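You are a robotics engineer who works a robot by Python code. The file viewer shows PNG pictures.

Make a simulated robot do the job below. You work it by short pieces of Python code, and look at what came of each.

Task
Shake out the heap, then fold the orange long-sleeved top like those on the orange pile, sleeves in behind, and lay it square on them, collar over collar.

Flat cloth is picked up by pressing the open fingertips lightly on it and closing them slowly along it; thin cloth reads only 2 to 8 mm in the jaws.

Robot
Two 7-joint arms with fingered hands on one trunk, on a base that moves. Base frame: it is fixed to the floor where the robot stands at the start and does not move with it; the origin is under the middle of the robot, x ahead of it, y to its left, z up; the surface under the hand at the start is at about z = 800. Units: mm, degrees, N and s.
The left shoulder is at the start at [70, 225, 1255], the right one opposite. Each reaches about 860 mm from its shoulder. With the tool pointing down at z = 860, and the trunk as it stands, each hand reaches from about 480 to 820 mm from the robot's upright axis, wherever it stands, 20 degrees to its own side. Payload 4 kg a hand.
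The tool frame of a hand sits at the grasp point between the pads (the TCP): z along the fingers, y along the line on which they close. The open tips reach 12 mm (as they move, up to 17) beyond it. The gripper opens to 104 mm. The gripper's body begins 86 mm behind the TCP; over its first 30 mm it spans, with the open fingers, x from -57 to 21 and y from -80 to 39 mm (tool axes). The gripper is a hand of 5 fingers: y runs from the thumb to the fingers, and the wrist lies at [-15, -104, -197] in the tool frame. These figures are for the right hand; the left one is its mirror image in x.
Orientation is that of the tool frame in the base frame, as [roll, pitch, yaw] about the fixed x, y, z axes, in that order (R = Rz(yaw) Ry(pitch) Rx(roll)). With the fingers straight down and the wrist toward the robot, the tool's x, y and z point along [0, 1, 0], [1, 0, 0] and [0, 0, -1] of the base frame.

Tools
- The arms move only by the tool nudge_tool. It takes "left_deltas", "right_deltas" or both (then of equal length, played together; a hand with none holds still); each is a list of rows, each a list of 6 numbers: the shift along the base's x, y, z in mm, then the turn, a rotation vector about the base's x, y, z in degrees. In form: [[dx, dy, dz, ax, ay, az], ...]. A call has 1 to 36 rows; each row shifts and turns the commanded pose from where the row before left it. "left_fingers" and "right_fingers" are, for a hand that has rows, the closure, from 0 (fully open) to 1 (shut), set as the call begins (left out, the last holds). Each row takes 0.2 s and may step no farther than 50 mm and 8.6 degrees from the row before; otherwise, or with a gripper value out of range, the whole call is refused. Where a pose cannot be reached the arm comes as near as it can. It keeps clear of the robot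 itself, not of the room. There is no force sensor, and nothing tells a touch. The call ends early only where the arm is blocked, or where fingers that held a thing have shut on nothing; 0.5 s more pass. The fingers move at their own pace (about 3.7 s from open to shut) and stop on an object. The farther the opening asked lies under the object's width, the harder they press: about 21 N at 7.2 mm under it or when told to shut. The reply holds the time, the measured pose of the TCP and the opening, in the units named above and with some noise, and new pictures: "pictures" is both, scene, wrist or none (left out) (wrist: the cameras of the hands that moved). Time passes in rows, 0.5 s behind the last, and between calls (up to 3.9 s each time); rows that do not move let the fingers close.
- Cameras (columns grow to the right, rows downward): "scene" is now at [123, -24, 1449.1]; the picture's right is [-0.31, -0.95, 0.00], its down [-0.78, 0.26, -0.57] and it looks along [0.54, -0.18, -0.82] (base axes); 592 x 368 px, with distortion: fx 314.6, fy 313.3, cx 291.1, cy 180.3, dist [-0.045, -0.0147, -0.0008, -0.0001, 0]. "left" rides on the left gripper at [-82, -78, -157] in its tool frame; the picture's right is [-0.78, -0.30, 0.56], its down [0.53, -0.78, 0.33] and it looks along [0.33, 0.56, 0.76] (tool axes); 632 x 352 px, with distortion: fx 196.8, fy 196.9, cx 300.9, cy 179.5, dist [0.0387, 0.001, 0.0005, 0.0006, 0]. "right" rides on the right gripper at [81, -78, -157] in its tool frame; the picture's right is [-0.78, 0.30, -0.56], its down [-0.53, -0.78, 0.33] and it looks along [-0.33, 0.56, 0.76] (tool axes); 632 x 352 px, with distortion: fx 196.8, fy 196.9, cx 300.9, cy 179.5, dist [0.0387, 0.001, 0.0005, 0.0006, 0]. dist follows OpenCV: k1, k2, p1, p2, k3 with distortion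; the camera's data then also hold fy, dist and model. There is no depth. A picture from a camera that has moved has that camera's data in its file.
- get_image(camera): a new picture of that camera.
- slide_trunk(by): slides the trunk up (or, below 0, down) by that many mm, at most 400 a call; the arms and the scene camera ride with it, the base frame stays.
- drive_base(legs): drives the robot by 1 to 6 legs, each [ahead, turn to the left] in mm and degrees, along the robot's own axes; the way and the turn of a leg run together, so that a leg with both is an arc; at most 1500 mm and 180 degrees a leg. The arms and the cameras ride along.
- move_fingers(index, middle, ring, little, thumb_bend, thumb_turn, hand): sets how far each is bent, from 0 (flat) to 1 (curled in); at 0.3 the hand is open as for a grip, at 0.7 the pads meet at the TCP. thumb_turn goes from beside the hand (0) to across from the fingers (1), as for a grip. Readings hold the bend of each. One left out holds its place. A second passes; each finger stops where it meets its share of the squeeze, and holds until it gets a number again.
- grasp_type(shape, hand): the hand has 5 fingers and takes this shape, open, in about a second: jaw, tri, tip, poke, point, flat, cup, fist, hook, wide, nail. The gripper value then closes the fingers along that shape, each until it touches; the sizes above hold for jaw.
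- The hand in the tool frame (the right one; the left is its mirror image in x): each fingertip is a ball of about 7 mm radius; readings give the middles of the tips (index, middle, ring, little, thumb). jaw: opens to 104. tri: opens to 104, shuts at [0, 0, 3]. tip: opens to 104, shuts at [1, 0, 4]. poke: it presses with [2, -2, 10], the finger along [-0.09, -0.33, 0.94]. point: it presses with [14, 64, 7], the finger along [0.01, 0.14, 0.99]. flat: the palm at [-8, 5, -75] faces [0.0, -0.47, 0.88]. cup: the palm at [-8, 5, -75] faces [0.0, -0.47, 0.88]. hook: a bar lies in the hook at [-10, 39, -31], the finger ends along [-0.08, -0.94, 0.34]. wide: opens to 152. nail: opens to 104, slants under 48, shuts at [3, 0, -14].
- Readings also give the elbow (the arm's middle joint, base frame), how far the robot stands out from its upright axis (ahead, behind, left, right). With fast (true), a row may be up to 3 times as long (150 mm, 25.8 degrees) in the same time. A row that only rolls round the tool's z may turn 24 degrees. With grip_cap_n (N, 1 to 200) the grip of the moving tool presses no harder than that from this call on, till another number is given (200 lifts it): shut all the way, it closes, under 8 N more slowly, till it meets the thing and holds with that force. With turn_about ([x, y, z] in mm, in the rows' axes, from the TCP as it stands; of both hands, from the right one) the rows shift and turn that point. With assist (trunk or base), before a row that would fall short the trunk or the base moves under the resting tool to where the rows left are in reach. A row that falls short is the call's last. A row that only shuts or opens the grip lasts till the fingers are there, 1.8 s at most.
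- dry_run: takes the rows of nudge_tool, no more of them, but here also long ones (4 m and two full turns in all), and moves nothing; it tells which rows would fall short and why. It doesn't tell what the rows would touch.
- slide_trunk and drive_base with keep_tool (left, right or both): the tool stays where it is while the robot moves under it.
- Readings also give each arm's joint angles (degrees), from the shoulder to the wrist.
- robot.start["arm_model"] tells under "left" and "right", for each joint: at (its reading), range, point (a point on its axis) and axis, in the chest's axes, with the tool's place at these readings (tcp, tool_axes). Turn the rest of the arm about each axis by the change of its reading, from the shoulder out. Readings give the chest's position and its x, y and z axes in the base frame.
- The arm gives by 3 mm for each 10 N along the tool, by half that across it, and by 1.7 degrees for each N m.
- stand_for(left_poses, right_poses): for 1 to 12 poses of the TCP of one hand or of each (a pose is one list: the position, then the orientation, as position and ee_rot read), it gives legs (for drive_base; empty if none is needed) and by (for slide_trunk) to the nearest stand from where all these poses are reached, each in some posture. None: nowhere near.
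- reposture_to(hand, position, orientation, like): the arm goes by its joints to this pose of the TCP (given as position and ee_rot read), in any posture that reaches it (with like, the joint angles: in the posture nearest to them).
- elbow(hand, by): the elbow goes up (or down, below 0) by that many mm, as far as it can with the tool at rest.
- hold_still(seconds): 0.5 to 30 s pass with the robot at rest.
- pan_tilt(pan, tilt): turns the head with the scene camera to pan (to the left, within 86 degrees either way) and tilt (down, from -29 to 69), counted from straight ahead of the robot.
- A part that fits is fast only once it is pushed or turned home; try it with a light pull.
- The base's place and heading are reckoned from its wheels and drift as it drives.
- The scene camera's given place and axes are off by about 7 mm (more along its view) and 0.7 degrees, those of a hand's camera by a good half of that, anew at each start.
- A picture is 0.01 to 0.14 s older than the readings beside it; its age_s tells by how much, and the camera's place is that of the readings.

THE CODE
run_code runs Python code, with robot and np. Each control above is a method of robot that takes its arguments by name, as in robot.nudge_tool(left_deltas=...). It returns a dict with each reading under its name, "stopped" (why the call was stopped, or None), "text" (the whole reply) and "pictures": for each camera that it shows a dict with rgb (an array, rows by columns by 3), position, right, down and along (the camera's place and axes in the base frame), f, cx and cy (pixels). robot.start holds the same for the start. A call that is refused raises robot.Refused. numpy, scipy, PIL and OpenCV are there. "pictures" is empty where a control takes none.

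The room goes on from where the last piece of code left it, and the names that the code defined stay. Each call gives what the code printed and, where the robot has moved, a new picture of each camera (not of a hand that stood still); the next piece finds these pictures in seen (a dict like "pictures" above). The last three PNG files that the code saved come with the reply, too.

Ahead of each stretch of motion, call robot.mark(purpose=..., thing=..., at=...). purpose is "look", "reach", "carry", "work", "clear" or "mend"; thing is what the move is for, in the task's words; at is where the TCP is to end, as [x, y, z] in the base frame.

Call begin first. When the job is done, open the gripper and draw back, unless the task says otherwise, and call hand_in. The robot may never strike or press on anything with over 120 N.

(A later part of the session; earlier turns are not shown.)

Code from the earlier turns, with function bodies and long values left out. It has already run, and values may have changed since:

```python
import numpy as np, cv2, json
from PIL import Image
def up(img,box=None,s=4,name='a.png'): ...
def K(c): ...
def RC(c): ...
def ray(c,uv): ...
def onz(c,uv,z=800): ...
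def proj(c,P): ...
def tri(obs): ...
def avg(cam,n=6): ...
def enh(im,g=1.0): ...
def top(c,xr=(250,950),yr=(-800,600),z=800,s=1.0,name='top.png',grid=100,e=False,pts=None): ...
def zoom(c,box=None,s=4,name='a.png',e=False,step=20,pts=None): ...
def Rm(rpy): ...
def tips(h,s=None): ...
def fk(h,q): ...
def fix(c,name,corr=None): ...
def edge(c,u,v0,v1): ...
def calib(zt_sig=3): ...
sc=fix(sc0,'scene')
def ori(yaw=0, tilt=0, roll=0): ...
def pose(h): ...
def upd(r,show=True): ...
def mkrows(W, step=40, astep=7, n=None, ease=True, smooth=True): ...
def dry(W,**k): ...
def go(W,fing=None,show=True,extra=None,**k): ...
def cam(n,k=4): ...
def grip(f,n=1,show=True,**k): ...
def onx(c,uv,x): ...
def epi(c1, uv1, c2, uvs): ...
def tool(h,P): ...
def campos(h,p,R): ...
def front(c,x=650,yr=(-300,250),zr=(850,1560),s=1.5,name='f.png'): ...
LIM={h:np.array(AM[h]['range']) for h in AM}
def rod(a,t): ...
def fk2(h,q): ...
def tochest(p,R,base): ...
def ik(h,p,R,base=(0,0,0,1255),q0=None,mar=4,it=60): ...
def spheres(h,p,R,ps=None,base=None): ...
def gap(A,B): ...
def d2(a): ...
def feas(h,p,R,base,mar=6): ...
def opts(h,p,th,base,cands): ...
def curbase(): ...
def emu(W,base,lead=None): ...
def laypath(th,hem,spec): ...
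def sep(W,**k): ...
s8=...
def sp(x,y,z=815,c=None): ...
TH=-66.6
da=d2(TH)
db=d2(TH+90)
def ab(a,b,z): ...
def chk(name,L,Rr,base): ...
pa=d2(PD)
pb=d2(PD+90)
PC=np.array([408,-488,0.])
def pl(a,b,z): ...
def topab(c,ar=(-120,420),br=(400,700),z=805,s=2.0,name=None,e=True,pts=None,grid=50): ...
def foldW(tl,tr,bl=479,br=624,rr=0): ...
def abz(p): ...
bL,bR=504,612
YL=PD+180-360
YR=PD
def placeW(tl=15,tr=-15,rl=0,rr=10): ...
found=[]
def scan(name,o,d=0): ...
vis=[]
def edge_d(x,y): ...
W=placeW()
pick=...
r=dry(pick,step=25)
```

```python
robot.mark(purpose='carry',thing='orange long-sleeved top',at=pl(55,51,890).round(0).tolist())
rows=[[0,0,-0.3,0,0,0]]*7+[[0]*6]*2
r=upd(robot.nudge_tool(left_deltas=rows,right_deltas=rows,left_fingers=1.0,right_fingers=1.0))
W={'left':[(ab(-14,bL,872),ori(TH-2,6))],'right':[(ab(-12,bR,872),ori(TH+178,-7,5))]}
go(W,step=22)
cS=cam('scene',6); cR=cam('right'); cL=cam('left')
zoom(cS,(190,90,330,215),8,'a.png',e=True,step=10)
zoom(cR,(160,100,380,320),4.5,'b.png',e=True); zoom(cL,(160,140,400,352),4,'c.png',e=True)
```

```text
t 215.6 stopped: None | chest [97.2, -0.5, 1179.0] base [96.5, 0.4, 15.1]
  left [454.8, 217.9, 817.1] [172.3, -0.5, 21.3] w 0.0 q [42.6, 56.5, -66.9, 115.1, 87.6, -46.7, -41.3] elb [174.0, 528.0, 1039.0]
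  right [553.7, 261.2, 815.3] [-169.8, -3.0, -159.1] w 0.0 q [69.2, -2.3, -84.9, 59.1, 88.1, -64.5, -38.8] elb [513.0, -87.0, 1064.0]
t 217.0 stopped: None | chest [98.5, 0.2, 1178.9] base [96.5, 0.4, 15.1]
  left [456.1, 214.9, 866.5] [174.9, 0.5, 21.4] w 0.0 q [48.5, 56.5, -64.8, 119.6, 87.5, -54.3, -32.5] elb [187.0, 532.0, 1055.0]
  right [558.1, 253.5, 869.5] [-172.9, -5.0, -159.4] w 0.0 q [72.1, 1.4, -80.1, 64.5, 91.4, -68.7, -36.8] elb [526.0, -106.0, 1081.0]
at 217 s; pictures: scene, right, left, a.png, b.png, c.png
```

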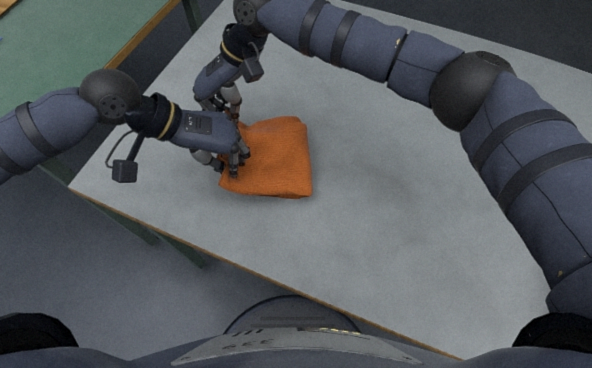

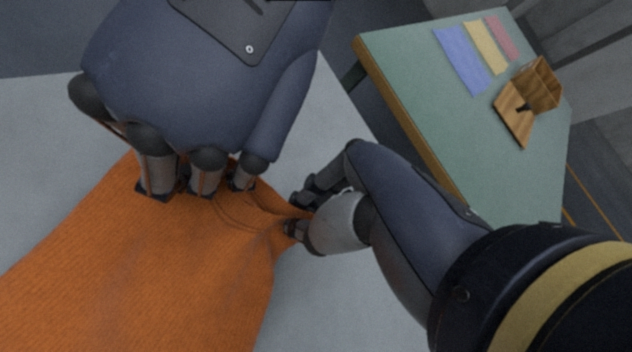

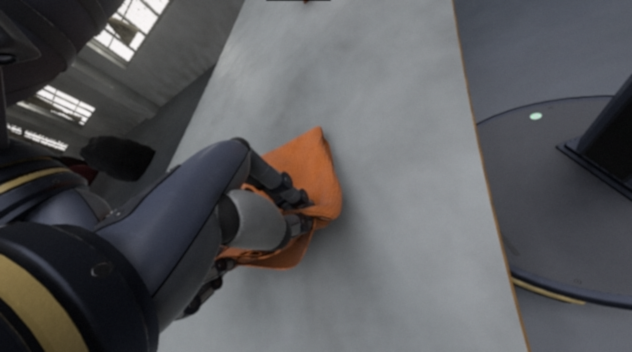

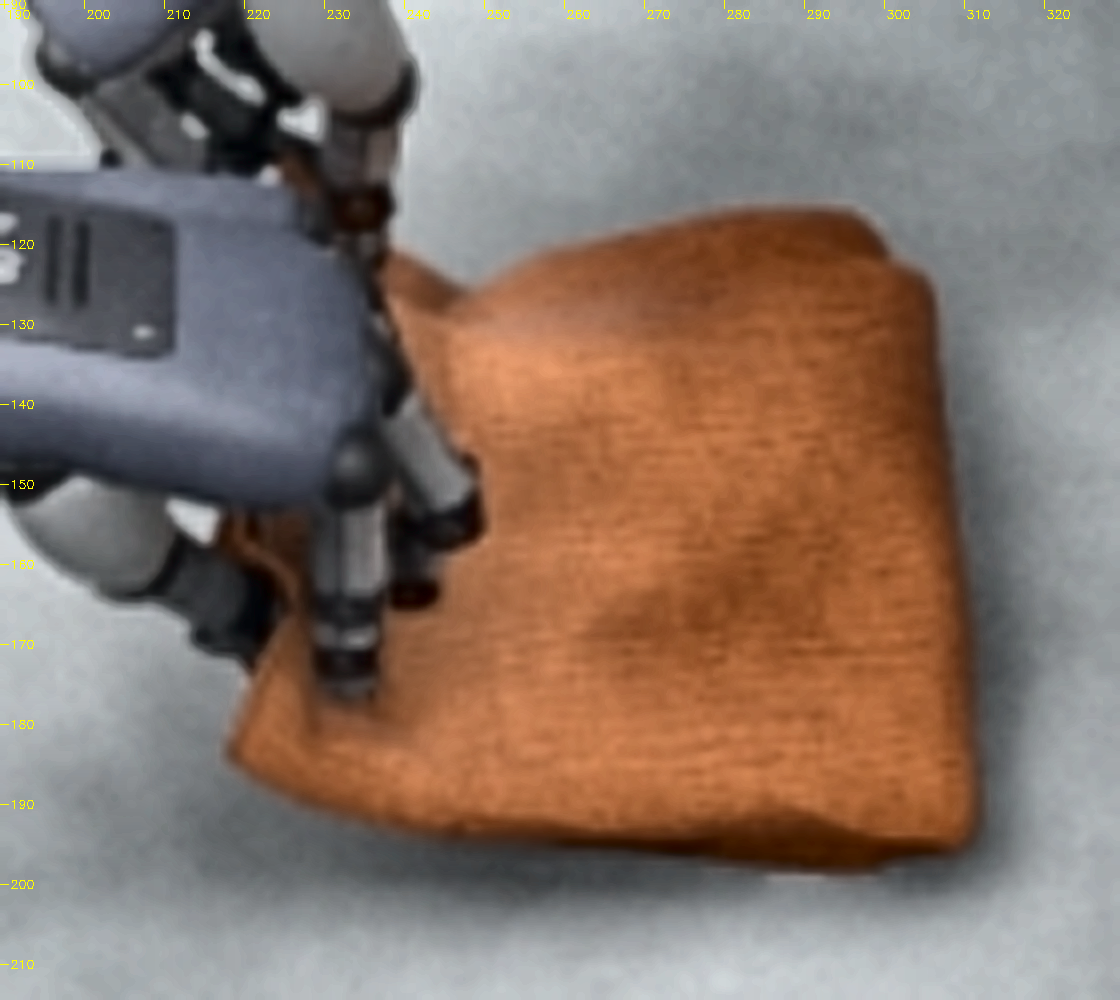

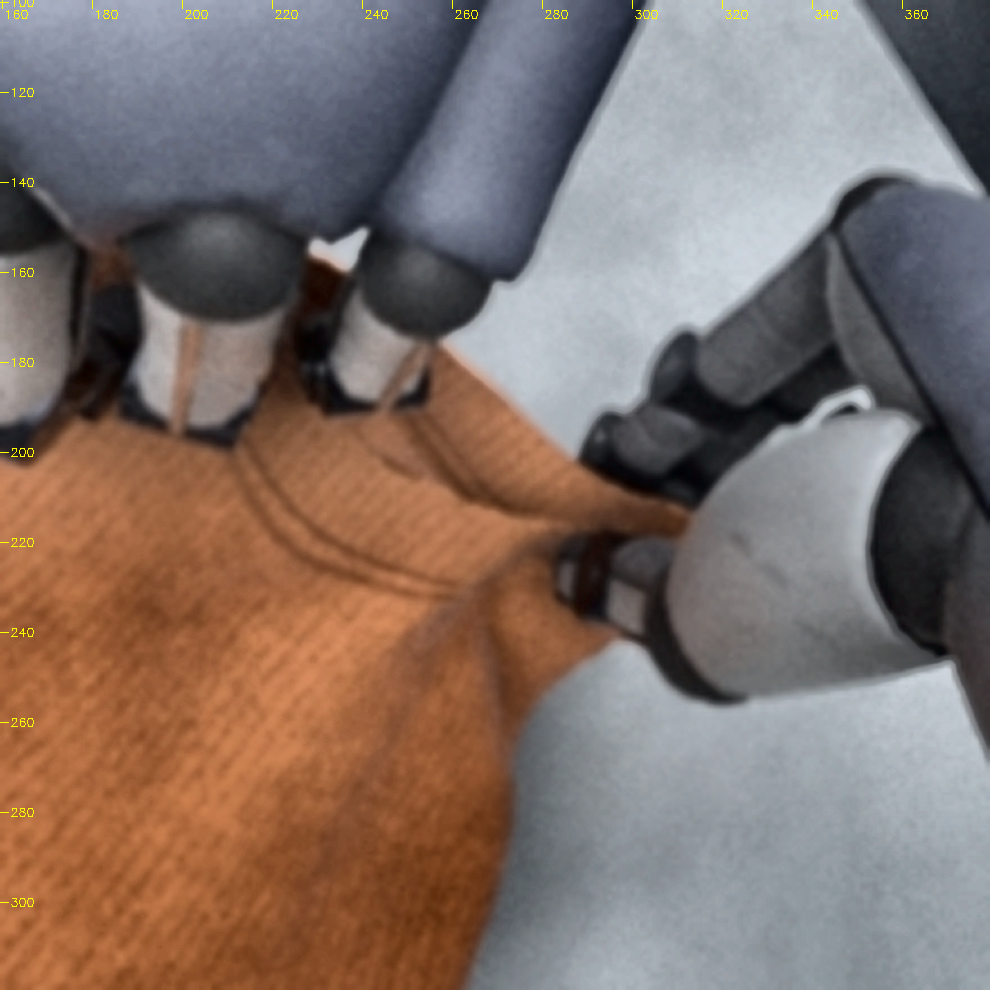

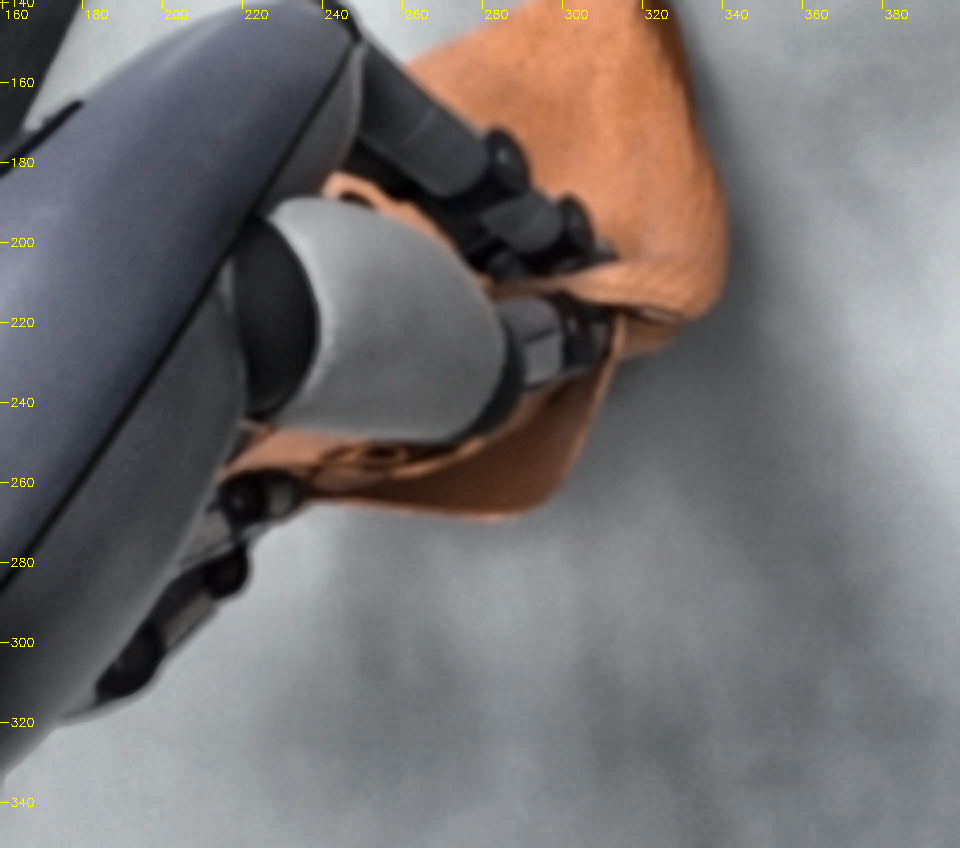

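```python
HF=-58.
cb=curbase(); BF=(cb[0],cb[1],HF,cb[3])
def ride(P,Q,Bfrom,Bto):
    pc,Rc=tochest(P,Q,Bfrom); Rb=rod(np.array([0,0,1.]),np.radians(Bto[2])); return Rb@pc+[Bto[0],Bto[1],Bto[3]],Rb@Rc
hangL=(pl(-95,51,1068),ori(YL,-3,0)); hangR=(pl(-95,-57,1068),ori(YR,0,8))
hL=ride(*hangL,BF,cb); hR=ride(*hangR,BF,cb); print(hL[0],hR[0])
def rotpair(mid,ang,z,tl=0,tr=0,rr=8,half=54):
    y=TH-2+ang; u=np.array([-np.sin(np.radians(y)),np.cos(np.radians(y)),0]); m=np.array([mid[0],mid[1],z])
    return (m-half*u,ori(y,tl)),(m+half*u,ori(y+180,tr,rr))
m0=ab(120,558,0); m1=(hL[0]+hR[0])/2
seq=[rotpair(ab(35,558,0),0,925,4,-5,6),rotpair(ab(100,558,0),0,975,0,-2),rotpair(m0,-6,1015),rotpair((m0+m1)/2,-25,1052,-2),(hL,hR)]
Wl={'left':[s[0] for s in seq],'right':[s[1] for s in seq]}
print(sep(Wl,step=30)); r=dry(Wl,step=30)
for s in seq: chk('',s[0],s[1],cb)
Wp=placeW(10,-12,0,8)
for h in Wp: Wp[h]=Wp[h]+[(Wp[h][-1][0]+[0,0,50],Wp[h][-1][1])]
print(emu(Wp,BF,lead=Wl))
```

```text
[ 569.47906226   88.93472485 1068.        ] [ 667.36417712   43.30026101 1068.        ]
[109. 108. 108. 108. 108. 108. 108. 108. 108. 108. 108. 108. 108. 108.
 108.]
15 rows: every row is in reach
left fingertips at the last pose, as now bent (base frame): [[561.0, 87.0, 1062.0], [576.0, 76.0, 1062.0], [594.0, 78.0, 1068.0], [608.0, 69.0, 1080.0], [574.0, 95.0, 1065.0]]
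right fingertips at the last pose, as now bent (base frame): [[662.0, 50.0, 1066.0], [677.0, 43.0, 1063.0], [690.0, 31.0, 1064.0], [707.0, 27.0, 1075.0], [664.0, 34.0, 1065.0]]
    True True gap 29 [ 37.  36. -38. 121.  75. -82. -23.] [ 61.   3. -51.  72.  74. -91. -38.]
    True True gap 33 [ 50.  22. -43. 117.  71. -92. -11.] [ 63.  10. -46.  76.  82. -97. -39.]
    True True gap 33 [ 56.  18. -43. 112.  77. -95. -13.] [ 64.  14. -41.  81.  84. -98. -32.]
    True True gap 33 [  66.   12.  -44.   96.   89. -101.  -32.] [ 64.  20. -35.  87.  79. -98. -17.]
    True True gap 33 [  75.    5.  -48.   77.   96. -109.  -57.] [ 62.  25. -30.  95.  70. -98.   0.]
every row is in reach
at 217 s; pictures: scene
```

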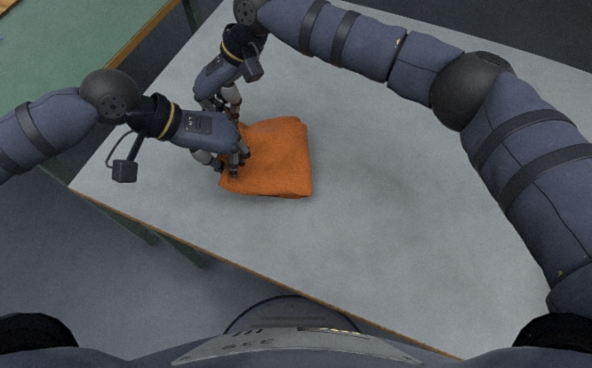

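```python
go(Wl,step=26)
cS=cam('scene',6); cR=cam('right'); cL=cam('left')
zoom(cS,(200,0,440,200),5,'a.png',e=True,step=10)
zoom(cR,(100,100,400,352),4,'b.png',e=True); zoom(cL,(160,100,440,352),4,'c.png',e=True)
```

```text
t 220.7 stopped: None | chest [98.6, -0.0, 1180.2] base [96.5, 0.4, 15.1]
  left [569.8, 87.8, 1067.9] [-177.4, -0.3, -24.9] w 0.0 q [83.8, 11.1, -63.7, 76.8, 109.3, -97.0, -59.8] elb [410.9, 365.0, 1154.0]
  right [666.8, 43.1, 1068.8] [179.6, -8.1, 155.1] w 0.0 q [85.0, 42.2, -68.6, 95.0, 93.4, -70.6, 4.3] elb [526.0, -333.0, 1165.0]
at 224 s; pictures: scene, right, left, a.png, b.png, c.png
```

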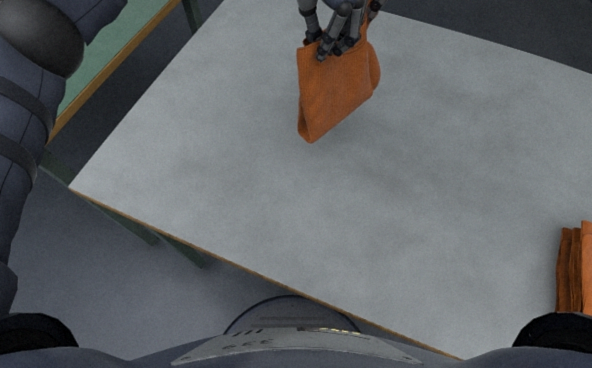

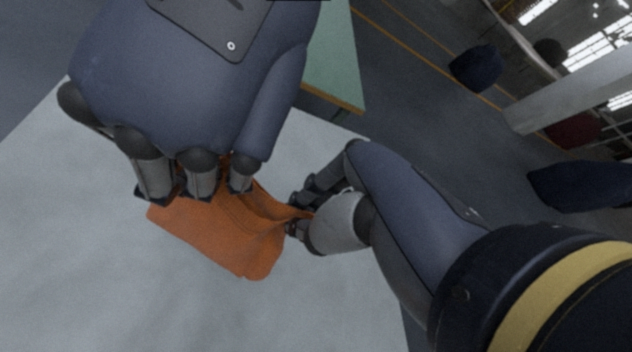

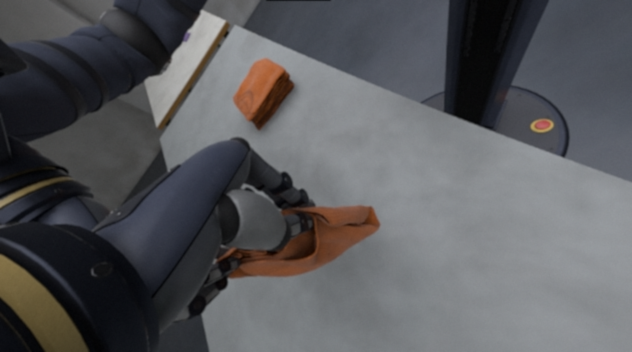

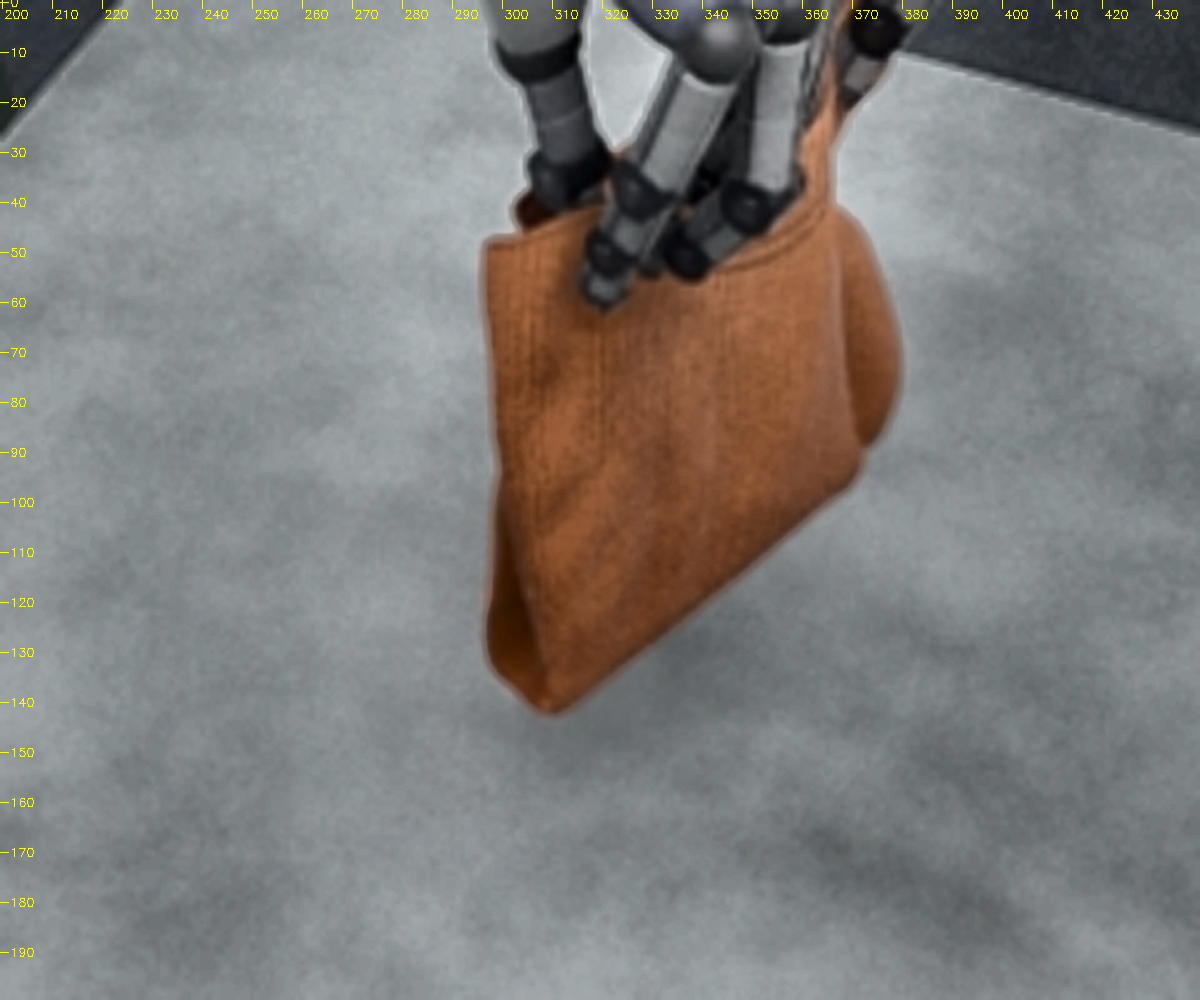

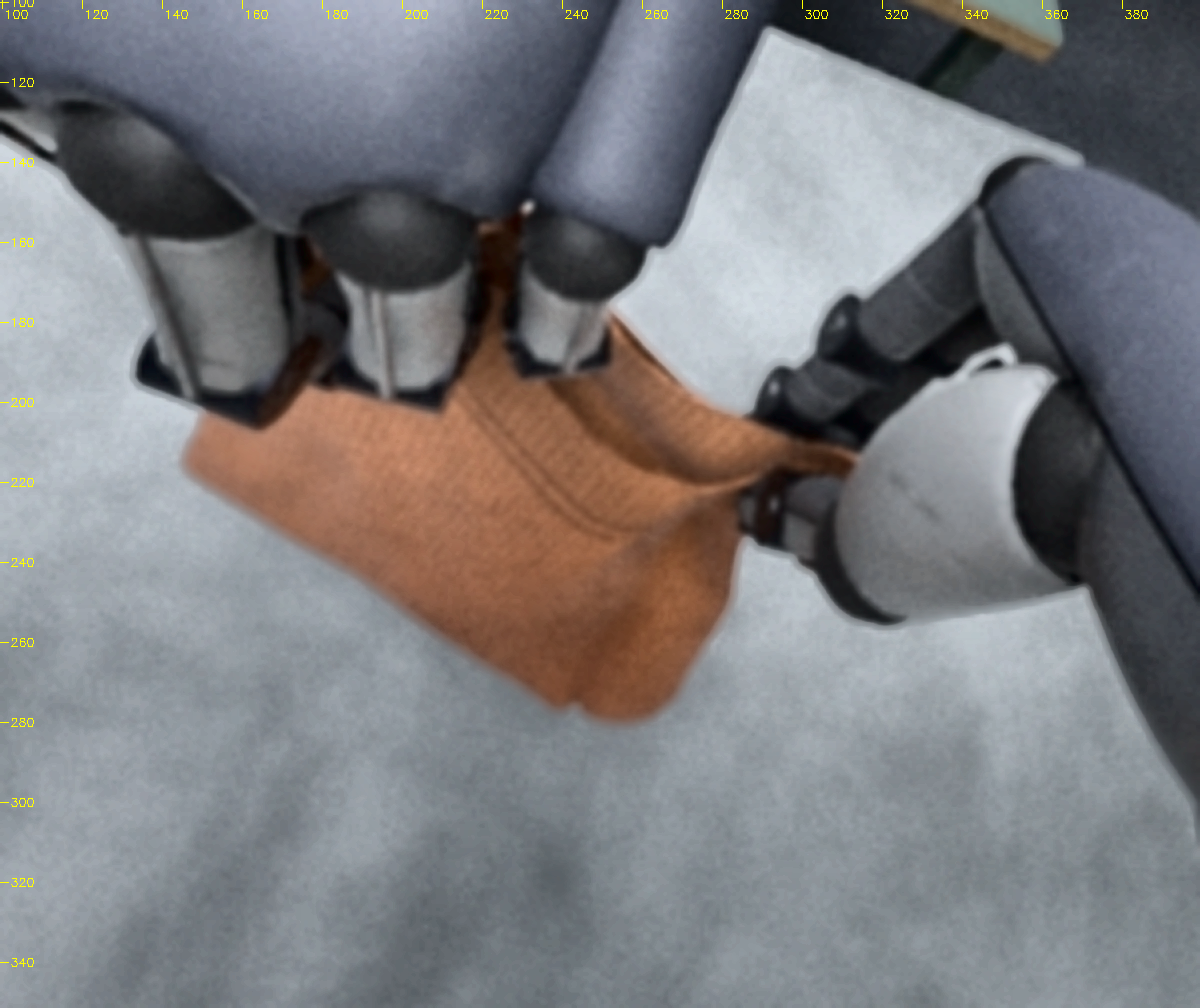

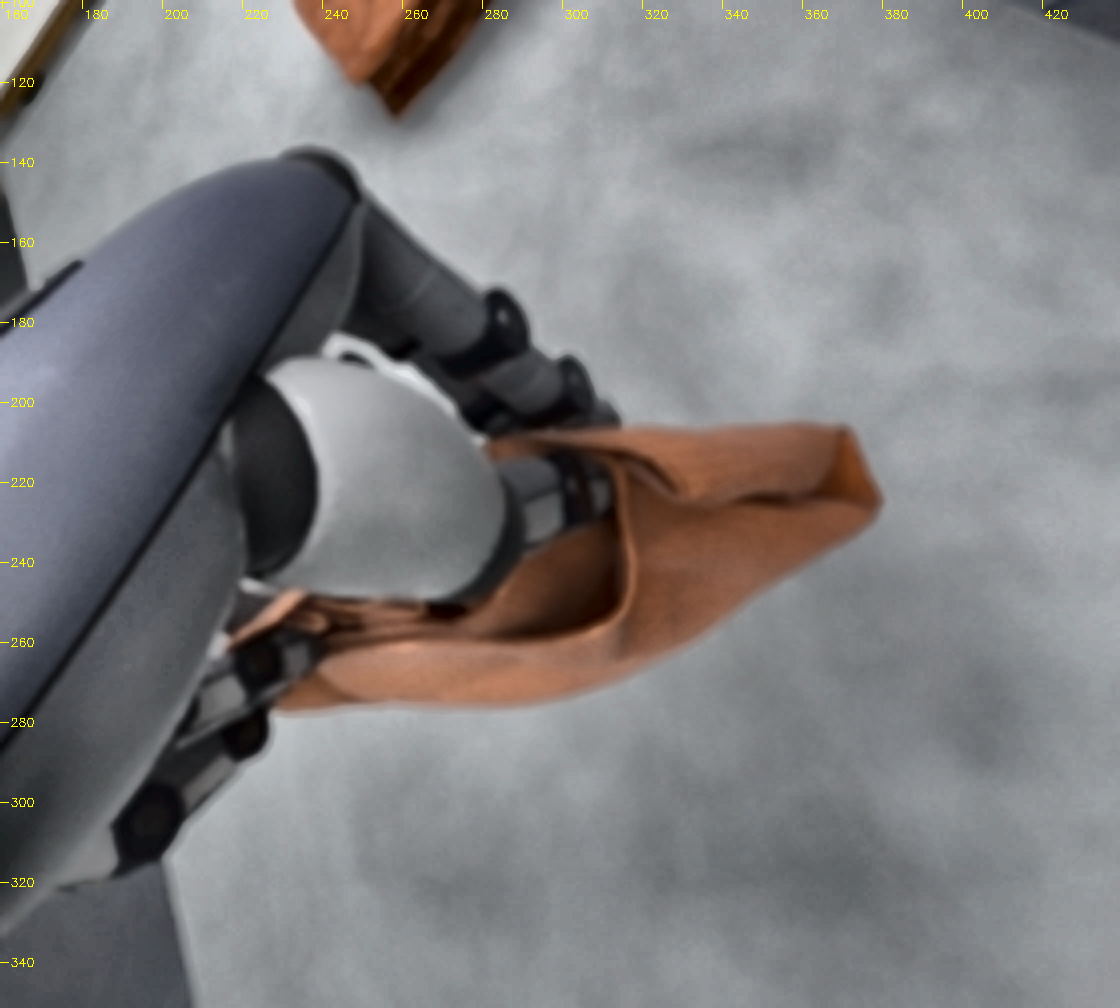

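```python
for nm,obs in (('near bottom',[(cS,(310,142)),(cL,(372,206.5)),(cR,(146,214))]),('far bottom',[(cS,(371,96)),(cR,(241,276))]),('near shoulder',[(cS,(296.5,48)),(cL,(329,224))])):
    p,e=tri(obs); pF,_=ride(p,np.eye(3),curbase(),BF); print(nm,p,e,'pile frame',round((pF-PC)@pa),round((pF-PC)@pb))
o=np.array(cL['position'])
for uv in ((448,2),(548,2),(445,105),(495,125)):
    d=ray(cL,uv)[0]; t=((np.array([96.5,0])-o[:2])@d[:2])/(d[:2]@d[:2]); print(uv,(o+t*d).round(0))
```

```text
near bottom [526.   85.1 904.2] [1.3, 0.7, 0.9] pile frame -117 89
far bottom [651.   -3.2 913.2] [0.5, 0.5] pile frame -144 -62
near shoulder [ 558.6  118.2 1069.5] [0.1, 0.1] pile frame -73 73
(448, 2) [125. -49. 857.]
(548, 2) [ 78.  76. 799.]
(445, 105) [123. -46. 520.]
(495, 125) [ 78.  80. 392.]
at 224 s; pictures: none, as the robot has not moved
```

```python
robot.mark(purpose='carry',thing='orange long-sleeved top',at=pl(55,51,890).round(0).tolist())
r=upd(robot.drive_base(legs=[[0,-73]]))
r=upd(robot.hold_still(seconds=1.0))
cS=cam('scene',6); cR=cam('right'); cL=cam('left')
zoom(cS,(200,0,460,260),4,'a.png',e=True,step=10)
zoom(cR,(60,100,400,352),3.5,'b.png',e=True); zoom(cL,(160,100,440,352),4,'c.png',e=True)
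```

```text
t 228.0 stopped: None | chest [98.8, 0.1, 1180.1] base [99.4, -1.7, -57.8]
  left [321.8, -424.0, 1067.1] [-177.4, -0.3, -98.0] w 0.0 q [83.7, 11.1, -63.6, 76.7, 109.3, -97.2, -60.1] elb [538.0, -191.0, 1153.0]
  right [307.8, -530.1, 1068.5] [179.8, -8.1, 81.8] w 0.0 q [85.0, 42.1, -68.6, 95.1, 93.1, -70.6, 4.9] elb [-94.0, -507.0, 1165.0]
t 229.2 stopped: None | chest [98.4, -0.1, 1180.1] base [99.4, -1.7, -57.8]
  left [321.8, -424.0, 1067.0] [-177.4, -0.3, -97.9] w 0.0 q [83.7, 11.1, -63.6, 76.7, 109.3, -97.2, -60.1] elb [539.0, -191.0, 1153.0]
  right [307.9, -530.1, 1068.5] [179.7, -8.1, 81.9] w 0.0 q [85.0, 42.1, -68.6, 95.1, 93.1, -70.6, 4.9] elb [-93.0, -507.0, 1165.0]
at 229 s; pictures: scene, right, left, a.png, b.png, c.png
```

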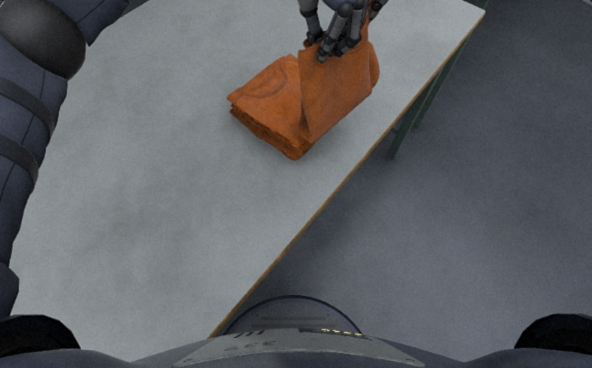

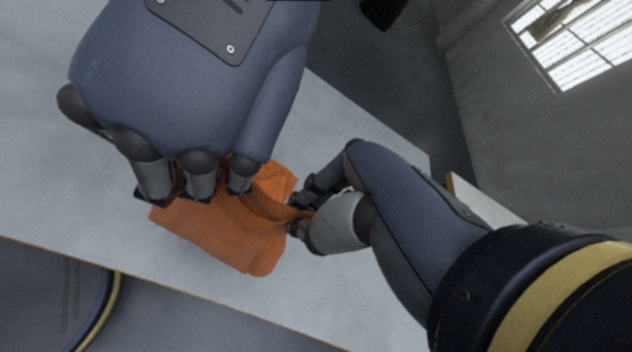

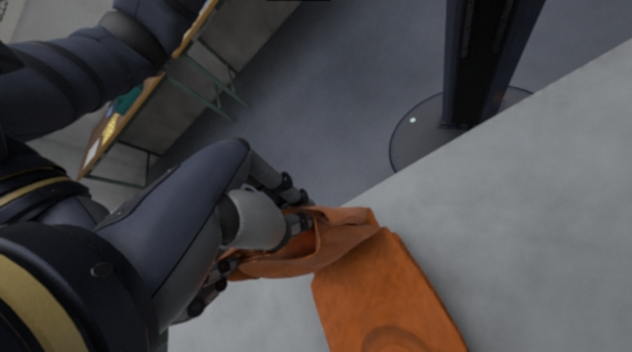

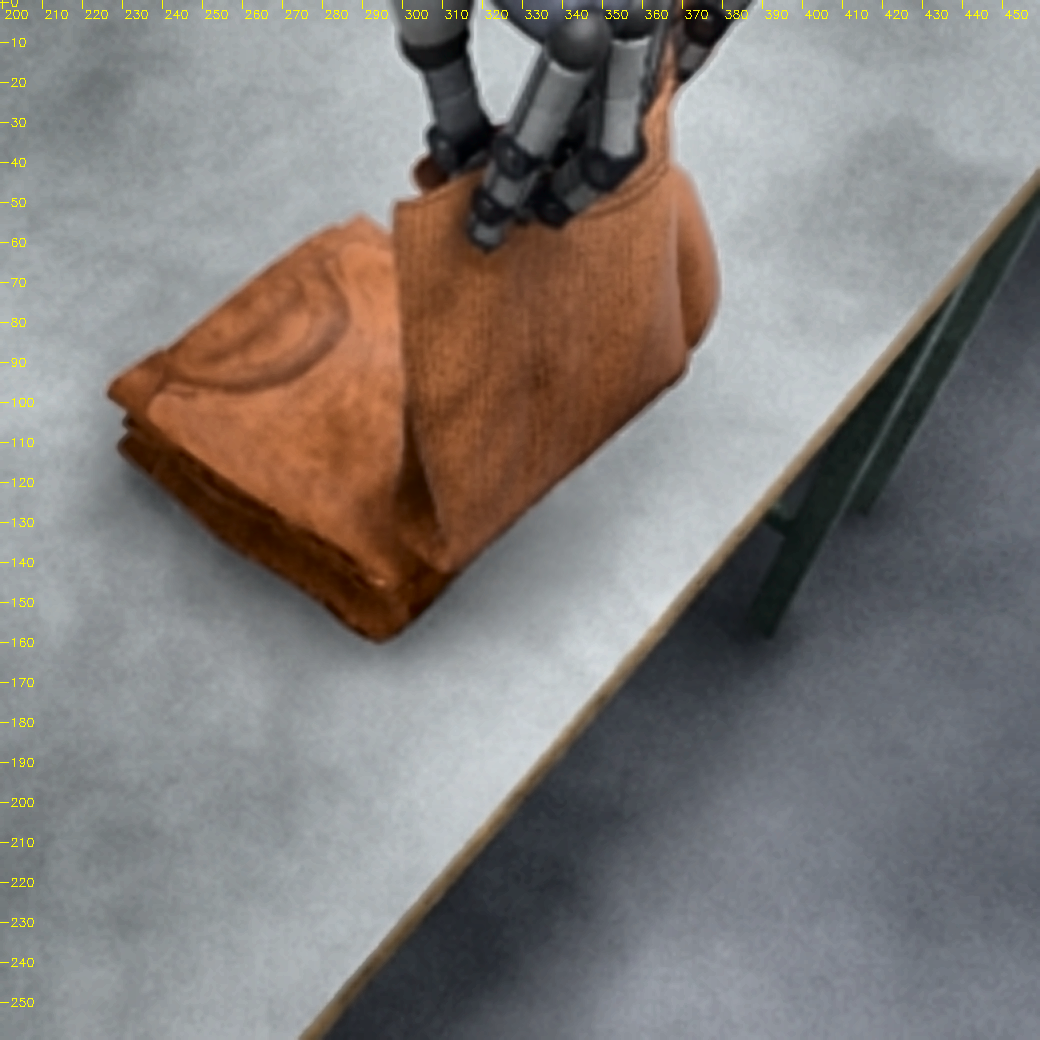

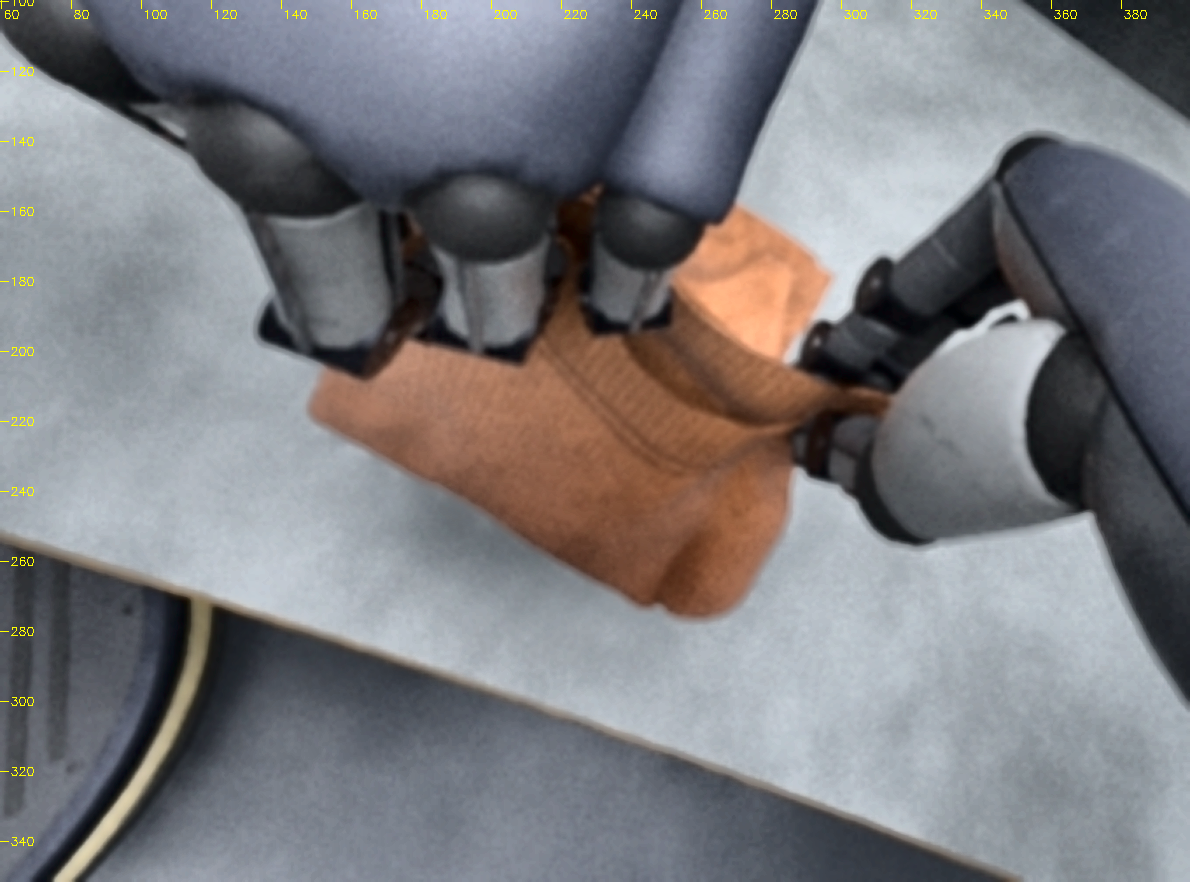

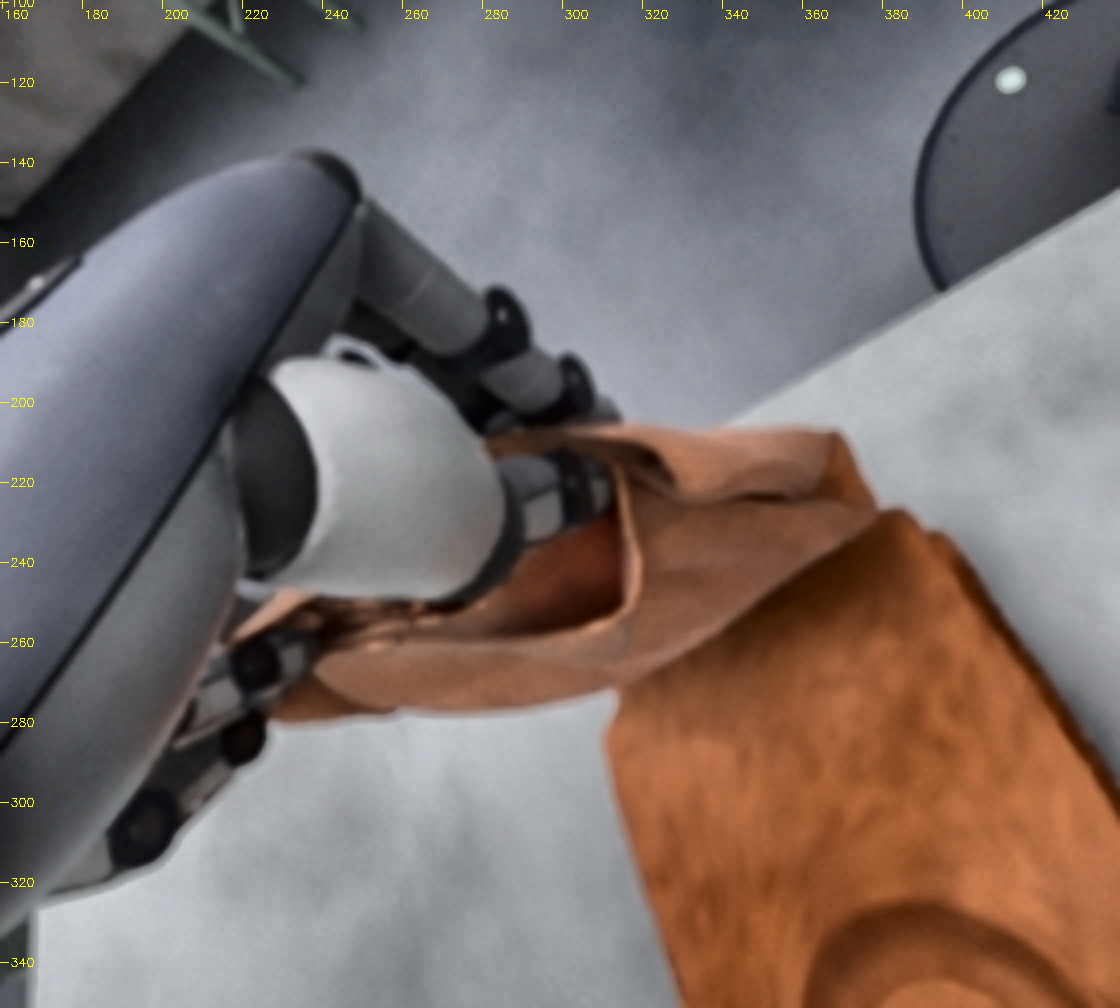

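```python
def toppl(c,ar=(-170,150),br=(-150,150),z=863,s=2.0,name=None,e=True,pts=None,grid=50):
    B,A=np.meshgrid(np.arange(br[1],br[0],-1/s),np.arange(ar[1],ar[0],-1/s))
    P=np.r_[PC[:2],0]+A.ravel()[:,None]*pa+B.ravel()[:,None]*pb+[0,0,z]; uv=proj(c,P).astype(np.float32)
    im=cv2.remap(c['rgb'],uv[:,0].reshape(A.shape),uv[:,1].reshape(A.shape),cv2.INTER_CUBIC)
    if e: im=enh(im)
    ov=im.copy()
    As=range(int(np.ceil(ar[0]/grid))*grid,ar[1],grid); Bs=range(int(np.ceil(br[0]/grid))*grid,br[1],grid)
    for a in As: q=int((ar[1]-a)*s); cv2.line(ov,(0,q),(im.shape[1],q),(0,255,255),1)
    for b in Bs: q=int((br[1]-b)*s); cv2.line(ov,(q,0),(q,im.shape[0]),(0,255,255),1)
    im=cv2.addWeighted(ov,.3,im,.7,0)
    for a in As: cv2.putText(im,str(a),(2,int((ar[1]-a)*s)-2),0,.45,(255,255,0),1)
    for b in Bs: cv2.putText(im,str(b),(int((br[1]-b)*s)+2,12),0,.45,(255,255,0),1)
    for p in (pts if pts is not None else []): cv2.circle(im,(int((br[1]-p[1])*s),int((ar[1]-p[0])*s)),4,(0,0,255),-1)
    if name: Image.fromarray(im).save(name)
    return im
def plz(p): return np.array([(p-PC)@pa,(p-PC)@pb,p[2]]).round(0)
Image.fromarray(np.hstack([toppl(cS,s=1.6),toppl(cL,s=1.6),toppl(cR,s=1.6)])).save('a.png')
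Image.fromarray(np.hstack([toppl(sc,s=2),toppl(s8,s=2)])).save('b.png')
for nm,obs in (('near bottom',[(cS,(310,142.5)),(cL,(369,207.5)),(cR,(147.5,216))]),('far bottom',[(cS,(371,93)),(cR,(246,272))]),('near shoulder',[(cS,(298,50)),(cL,(329,224))]),
   ('pile far right corner',[(cS,(289,53)),(cR,(297.5,178))]),('pile near left',[(cS,(295,146)),(cL,(383,227))])):
    p,e=tri(obs); print(nm,plz(p),e)
print(plz(pose('left')[0]),plz(pose('right')[0]))
```

```text
near bottom [-116.   87.  902.] [1.0, 1.4, 0.9]
far bottom [-137.  -65.  915.] [2.0, 2.0]
near shoulder [ -73.   73. 1066.] [0.6, 0.6]
pile far right corner [  93. -101.  858.] [0.0, 0.0]
pile near left [-86.  87. 862.] [3.8, 3.8]
[ -94.   51. 1067.] [ -93.  -56. 1068.]
at 229 s; pictures: a.png, b.png
```

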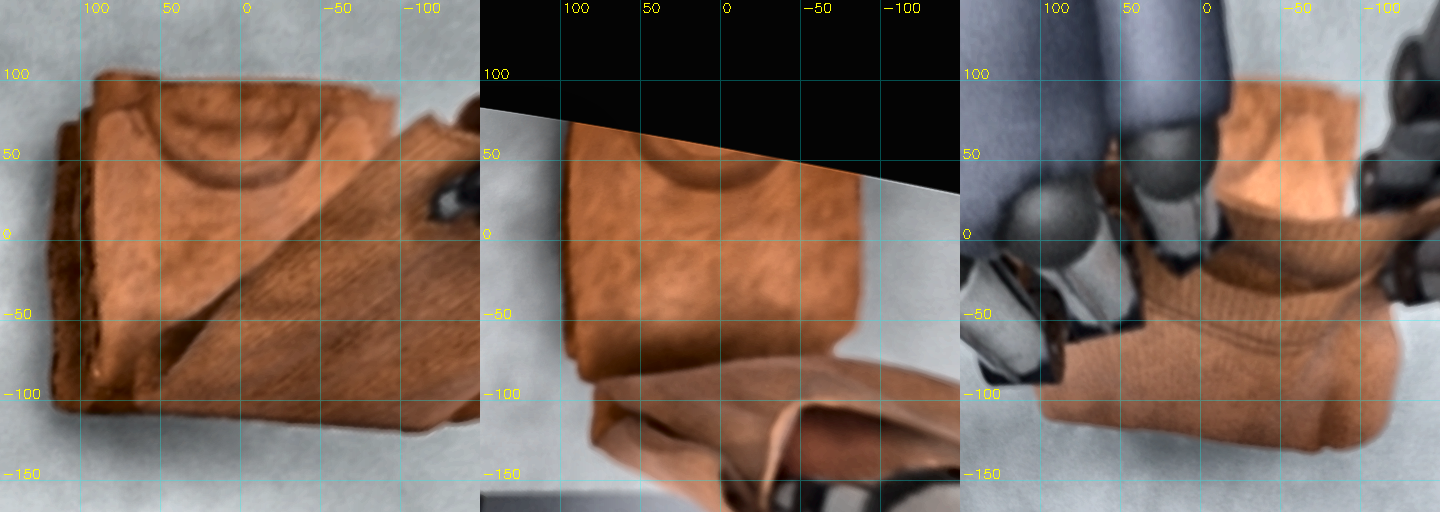

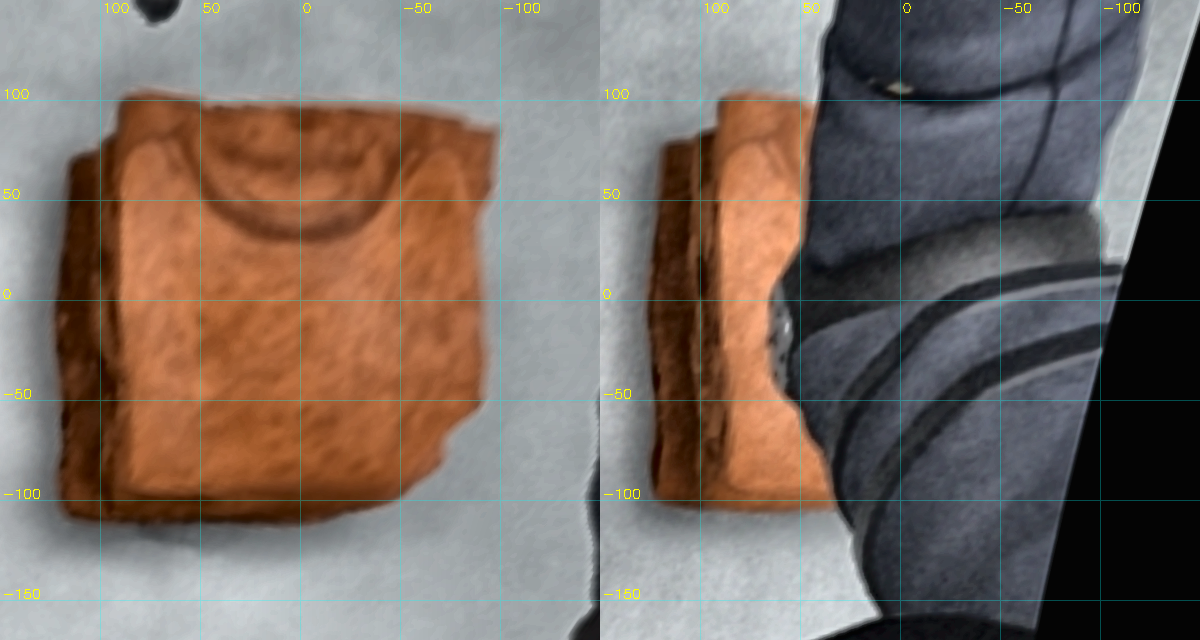

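```python
def layW(tl,tr,rr=8,aend=66):
    pts=[(-76,1036,0.05),(-48,1008,.25),(-6,975,.5),(36,936,.8),(aend,893,1)]
    return {'left':[(pl(a,55,z),ori(YL,tl*f,0)) for a,z,f in pts],'right':[(pl(a,-53,z),ori(YR,tr*f,rr)) for a,z,f in pts]}
cb=curbase()
for tl,tr in ((10,-12),(18,-20),(28,-28)):
    W=layW(tl,tr)
    for h in W: W[h]=W[h]+[(W[h][-1][0]+10*pa+[0,0,45],W[h][-1][1])]
    for fw in (0,40,70):
        B=(cb[0]+fw*np.cos(np.radians(cb[2])),cb[1]+fw*np.sin(np.radians(cb[2])),cb[2],cb[3])
        print(tl,tr,fw,round(edge_d(B[0],B[1])),emu(W,B)[:200])
```

```text
10 -12 0 188 every row is in reach
10 -12 40 162 every row is in reach
10 -12 70 143 every row is in reach
18 -20 0 188 every row is in reach
18 -20 40 162 every row is in reach
18 -20 70 143 every row is in reach
28 -28 0 188 left hand would fall short: row 5, 6 (row 5: joint 6 at its end (1 is at the shoulder); short by 23.0 mm and 2.0 degrees; no clear posture reaches the last pose from here; it does with the base 100.0 
28 -28 40 162 every row is in reach
28 -28 70 143 every row is in reach
at 229 s; pictures: scene
```

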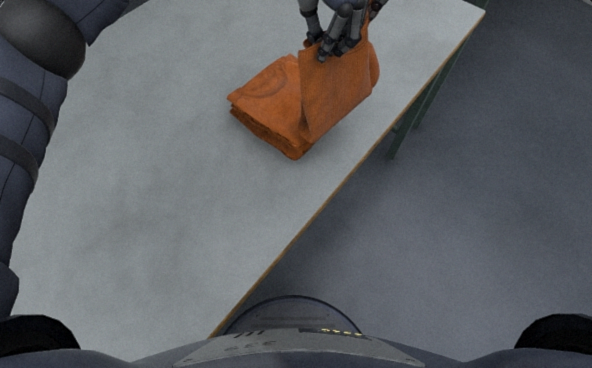

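```python
W=layW(18,-20)
W['left'][-1]=(pl(56,55,903),ori(YL,17,0)); W['right'][-1]=(pl(56,-53,903),ori(YR,-19,8))
robot.mark(purpose='carry',thing='orange long-sleeved top',at=pl(64,55,890).round(0).tolist())
go(W,step=20)
cS=cam('scene',6); cR=cam('right'); cL=cam('left')
zoom(cS,(190,10,390,190),6,'a.png',e=True,step=10)
Image.fromarray(np.hstack([toppl(cS,s=1.6,z=885),toppl(cL,s=1.6,z=885),toppl(cR,s=1.6,z=885)])).save('b.png')
print(plz(pose('left')[0]),plz(pose('right')[0]))
```

```text
t 233.0 stopped: None | chest [98.3, 0.2, 1180.1] base [99.4, -1.7, -57.8]
  left [470.5, -440.4, 903.8] [162.9, 0.0, -98.1] w 0.0 q [71.5, 10.1, -60.1, 31.4, 109.5, -107.0, -106.2] elb [528.0, -183.0, 1086.0]
  right [455.2, -548.9, 904.0] [-160.9, -7.6, 79.5] w 0.0 q [80.6, -0.4, -77.8, 34.6, 86.2, -73.4, -13.8] elb [137.0, -443.0, 1131.0]
[ 55.  56. 904.] [ 55. -54. 904.]
at 233 s; pictures: scene, right, left, a.png, b.png
```

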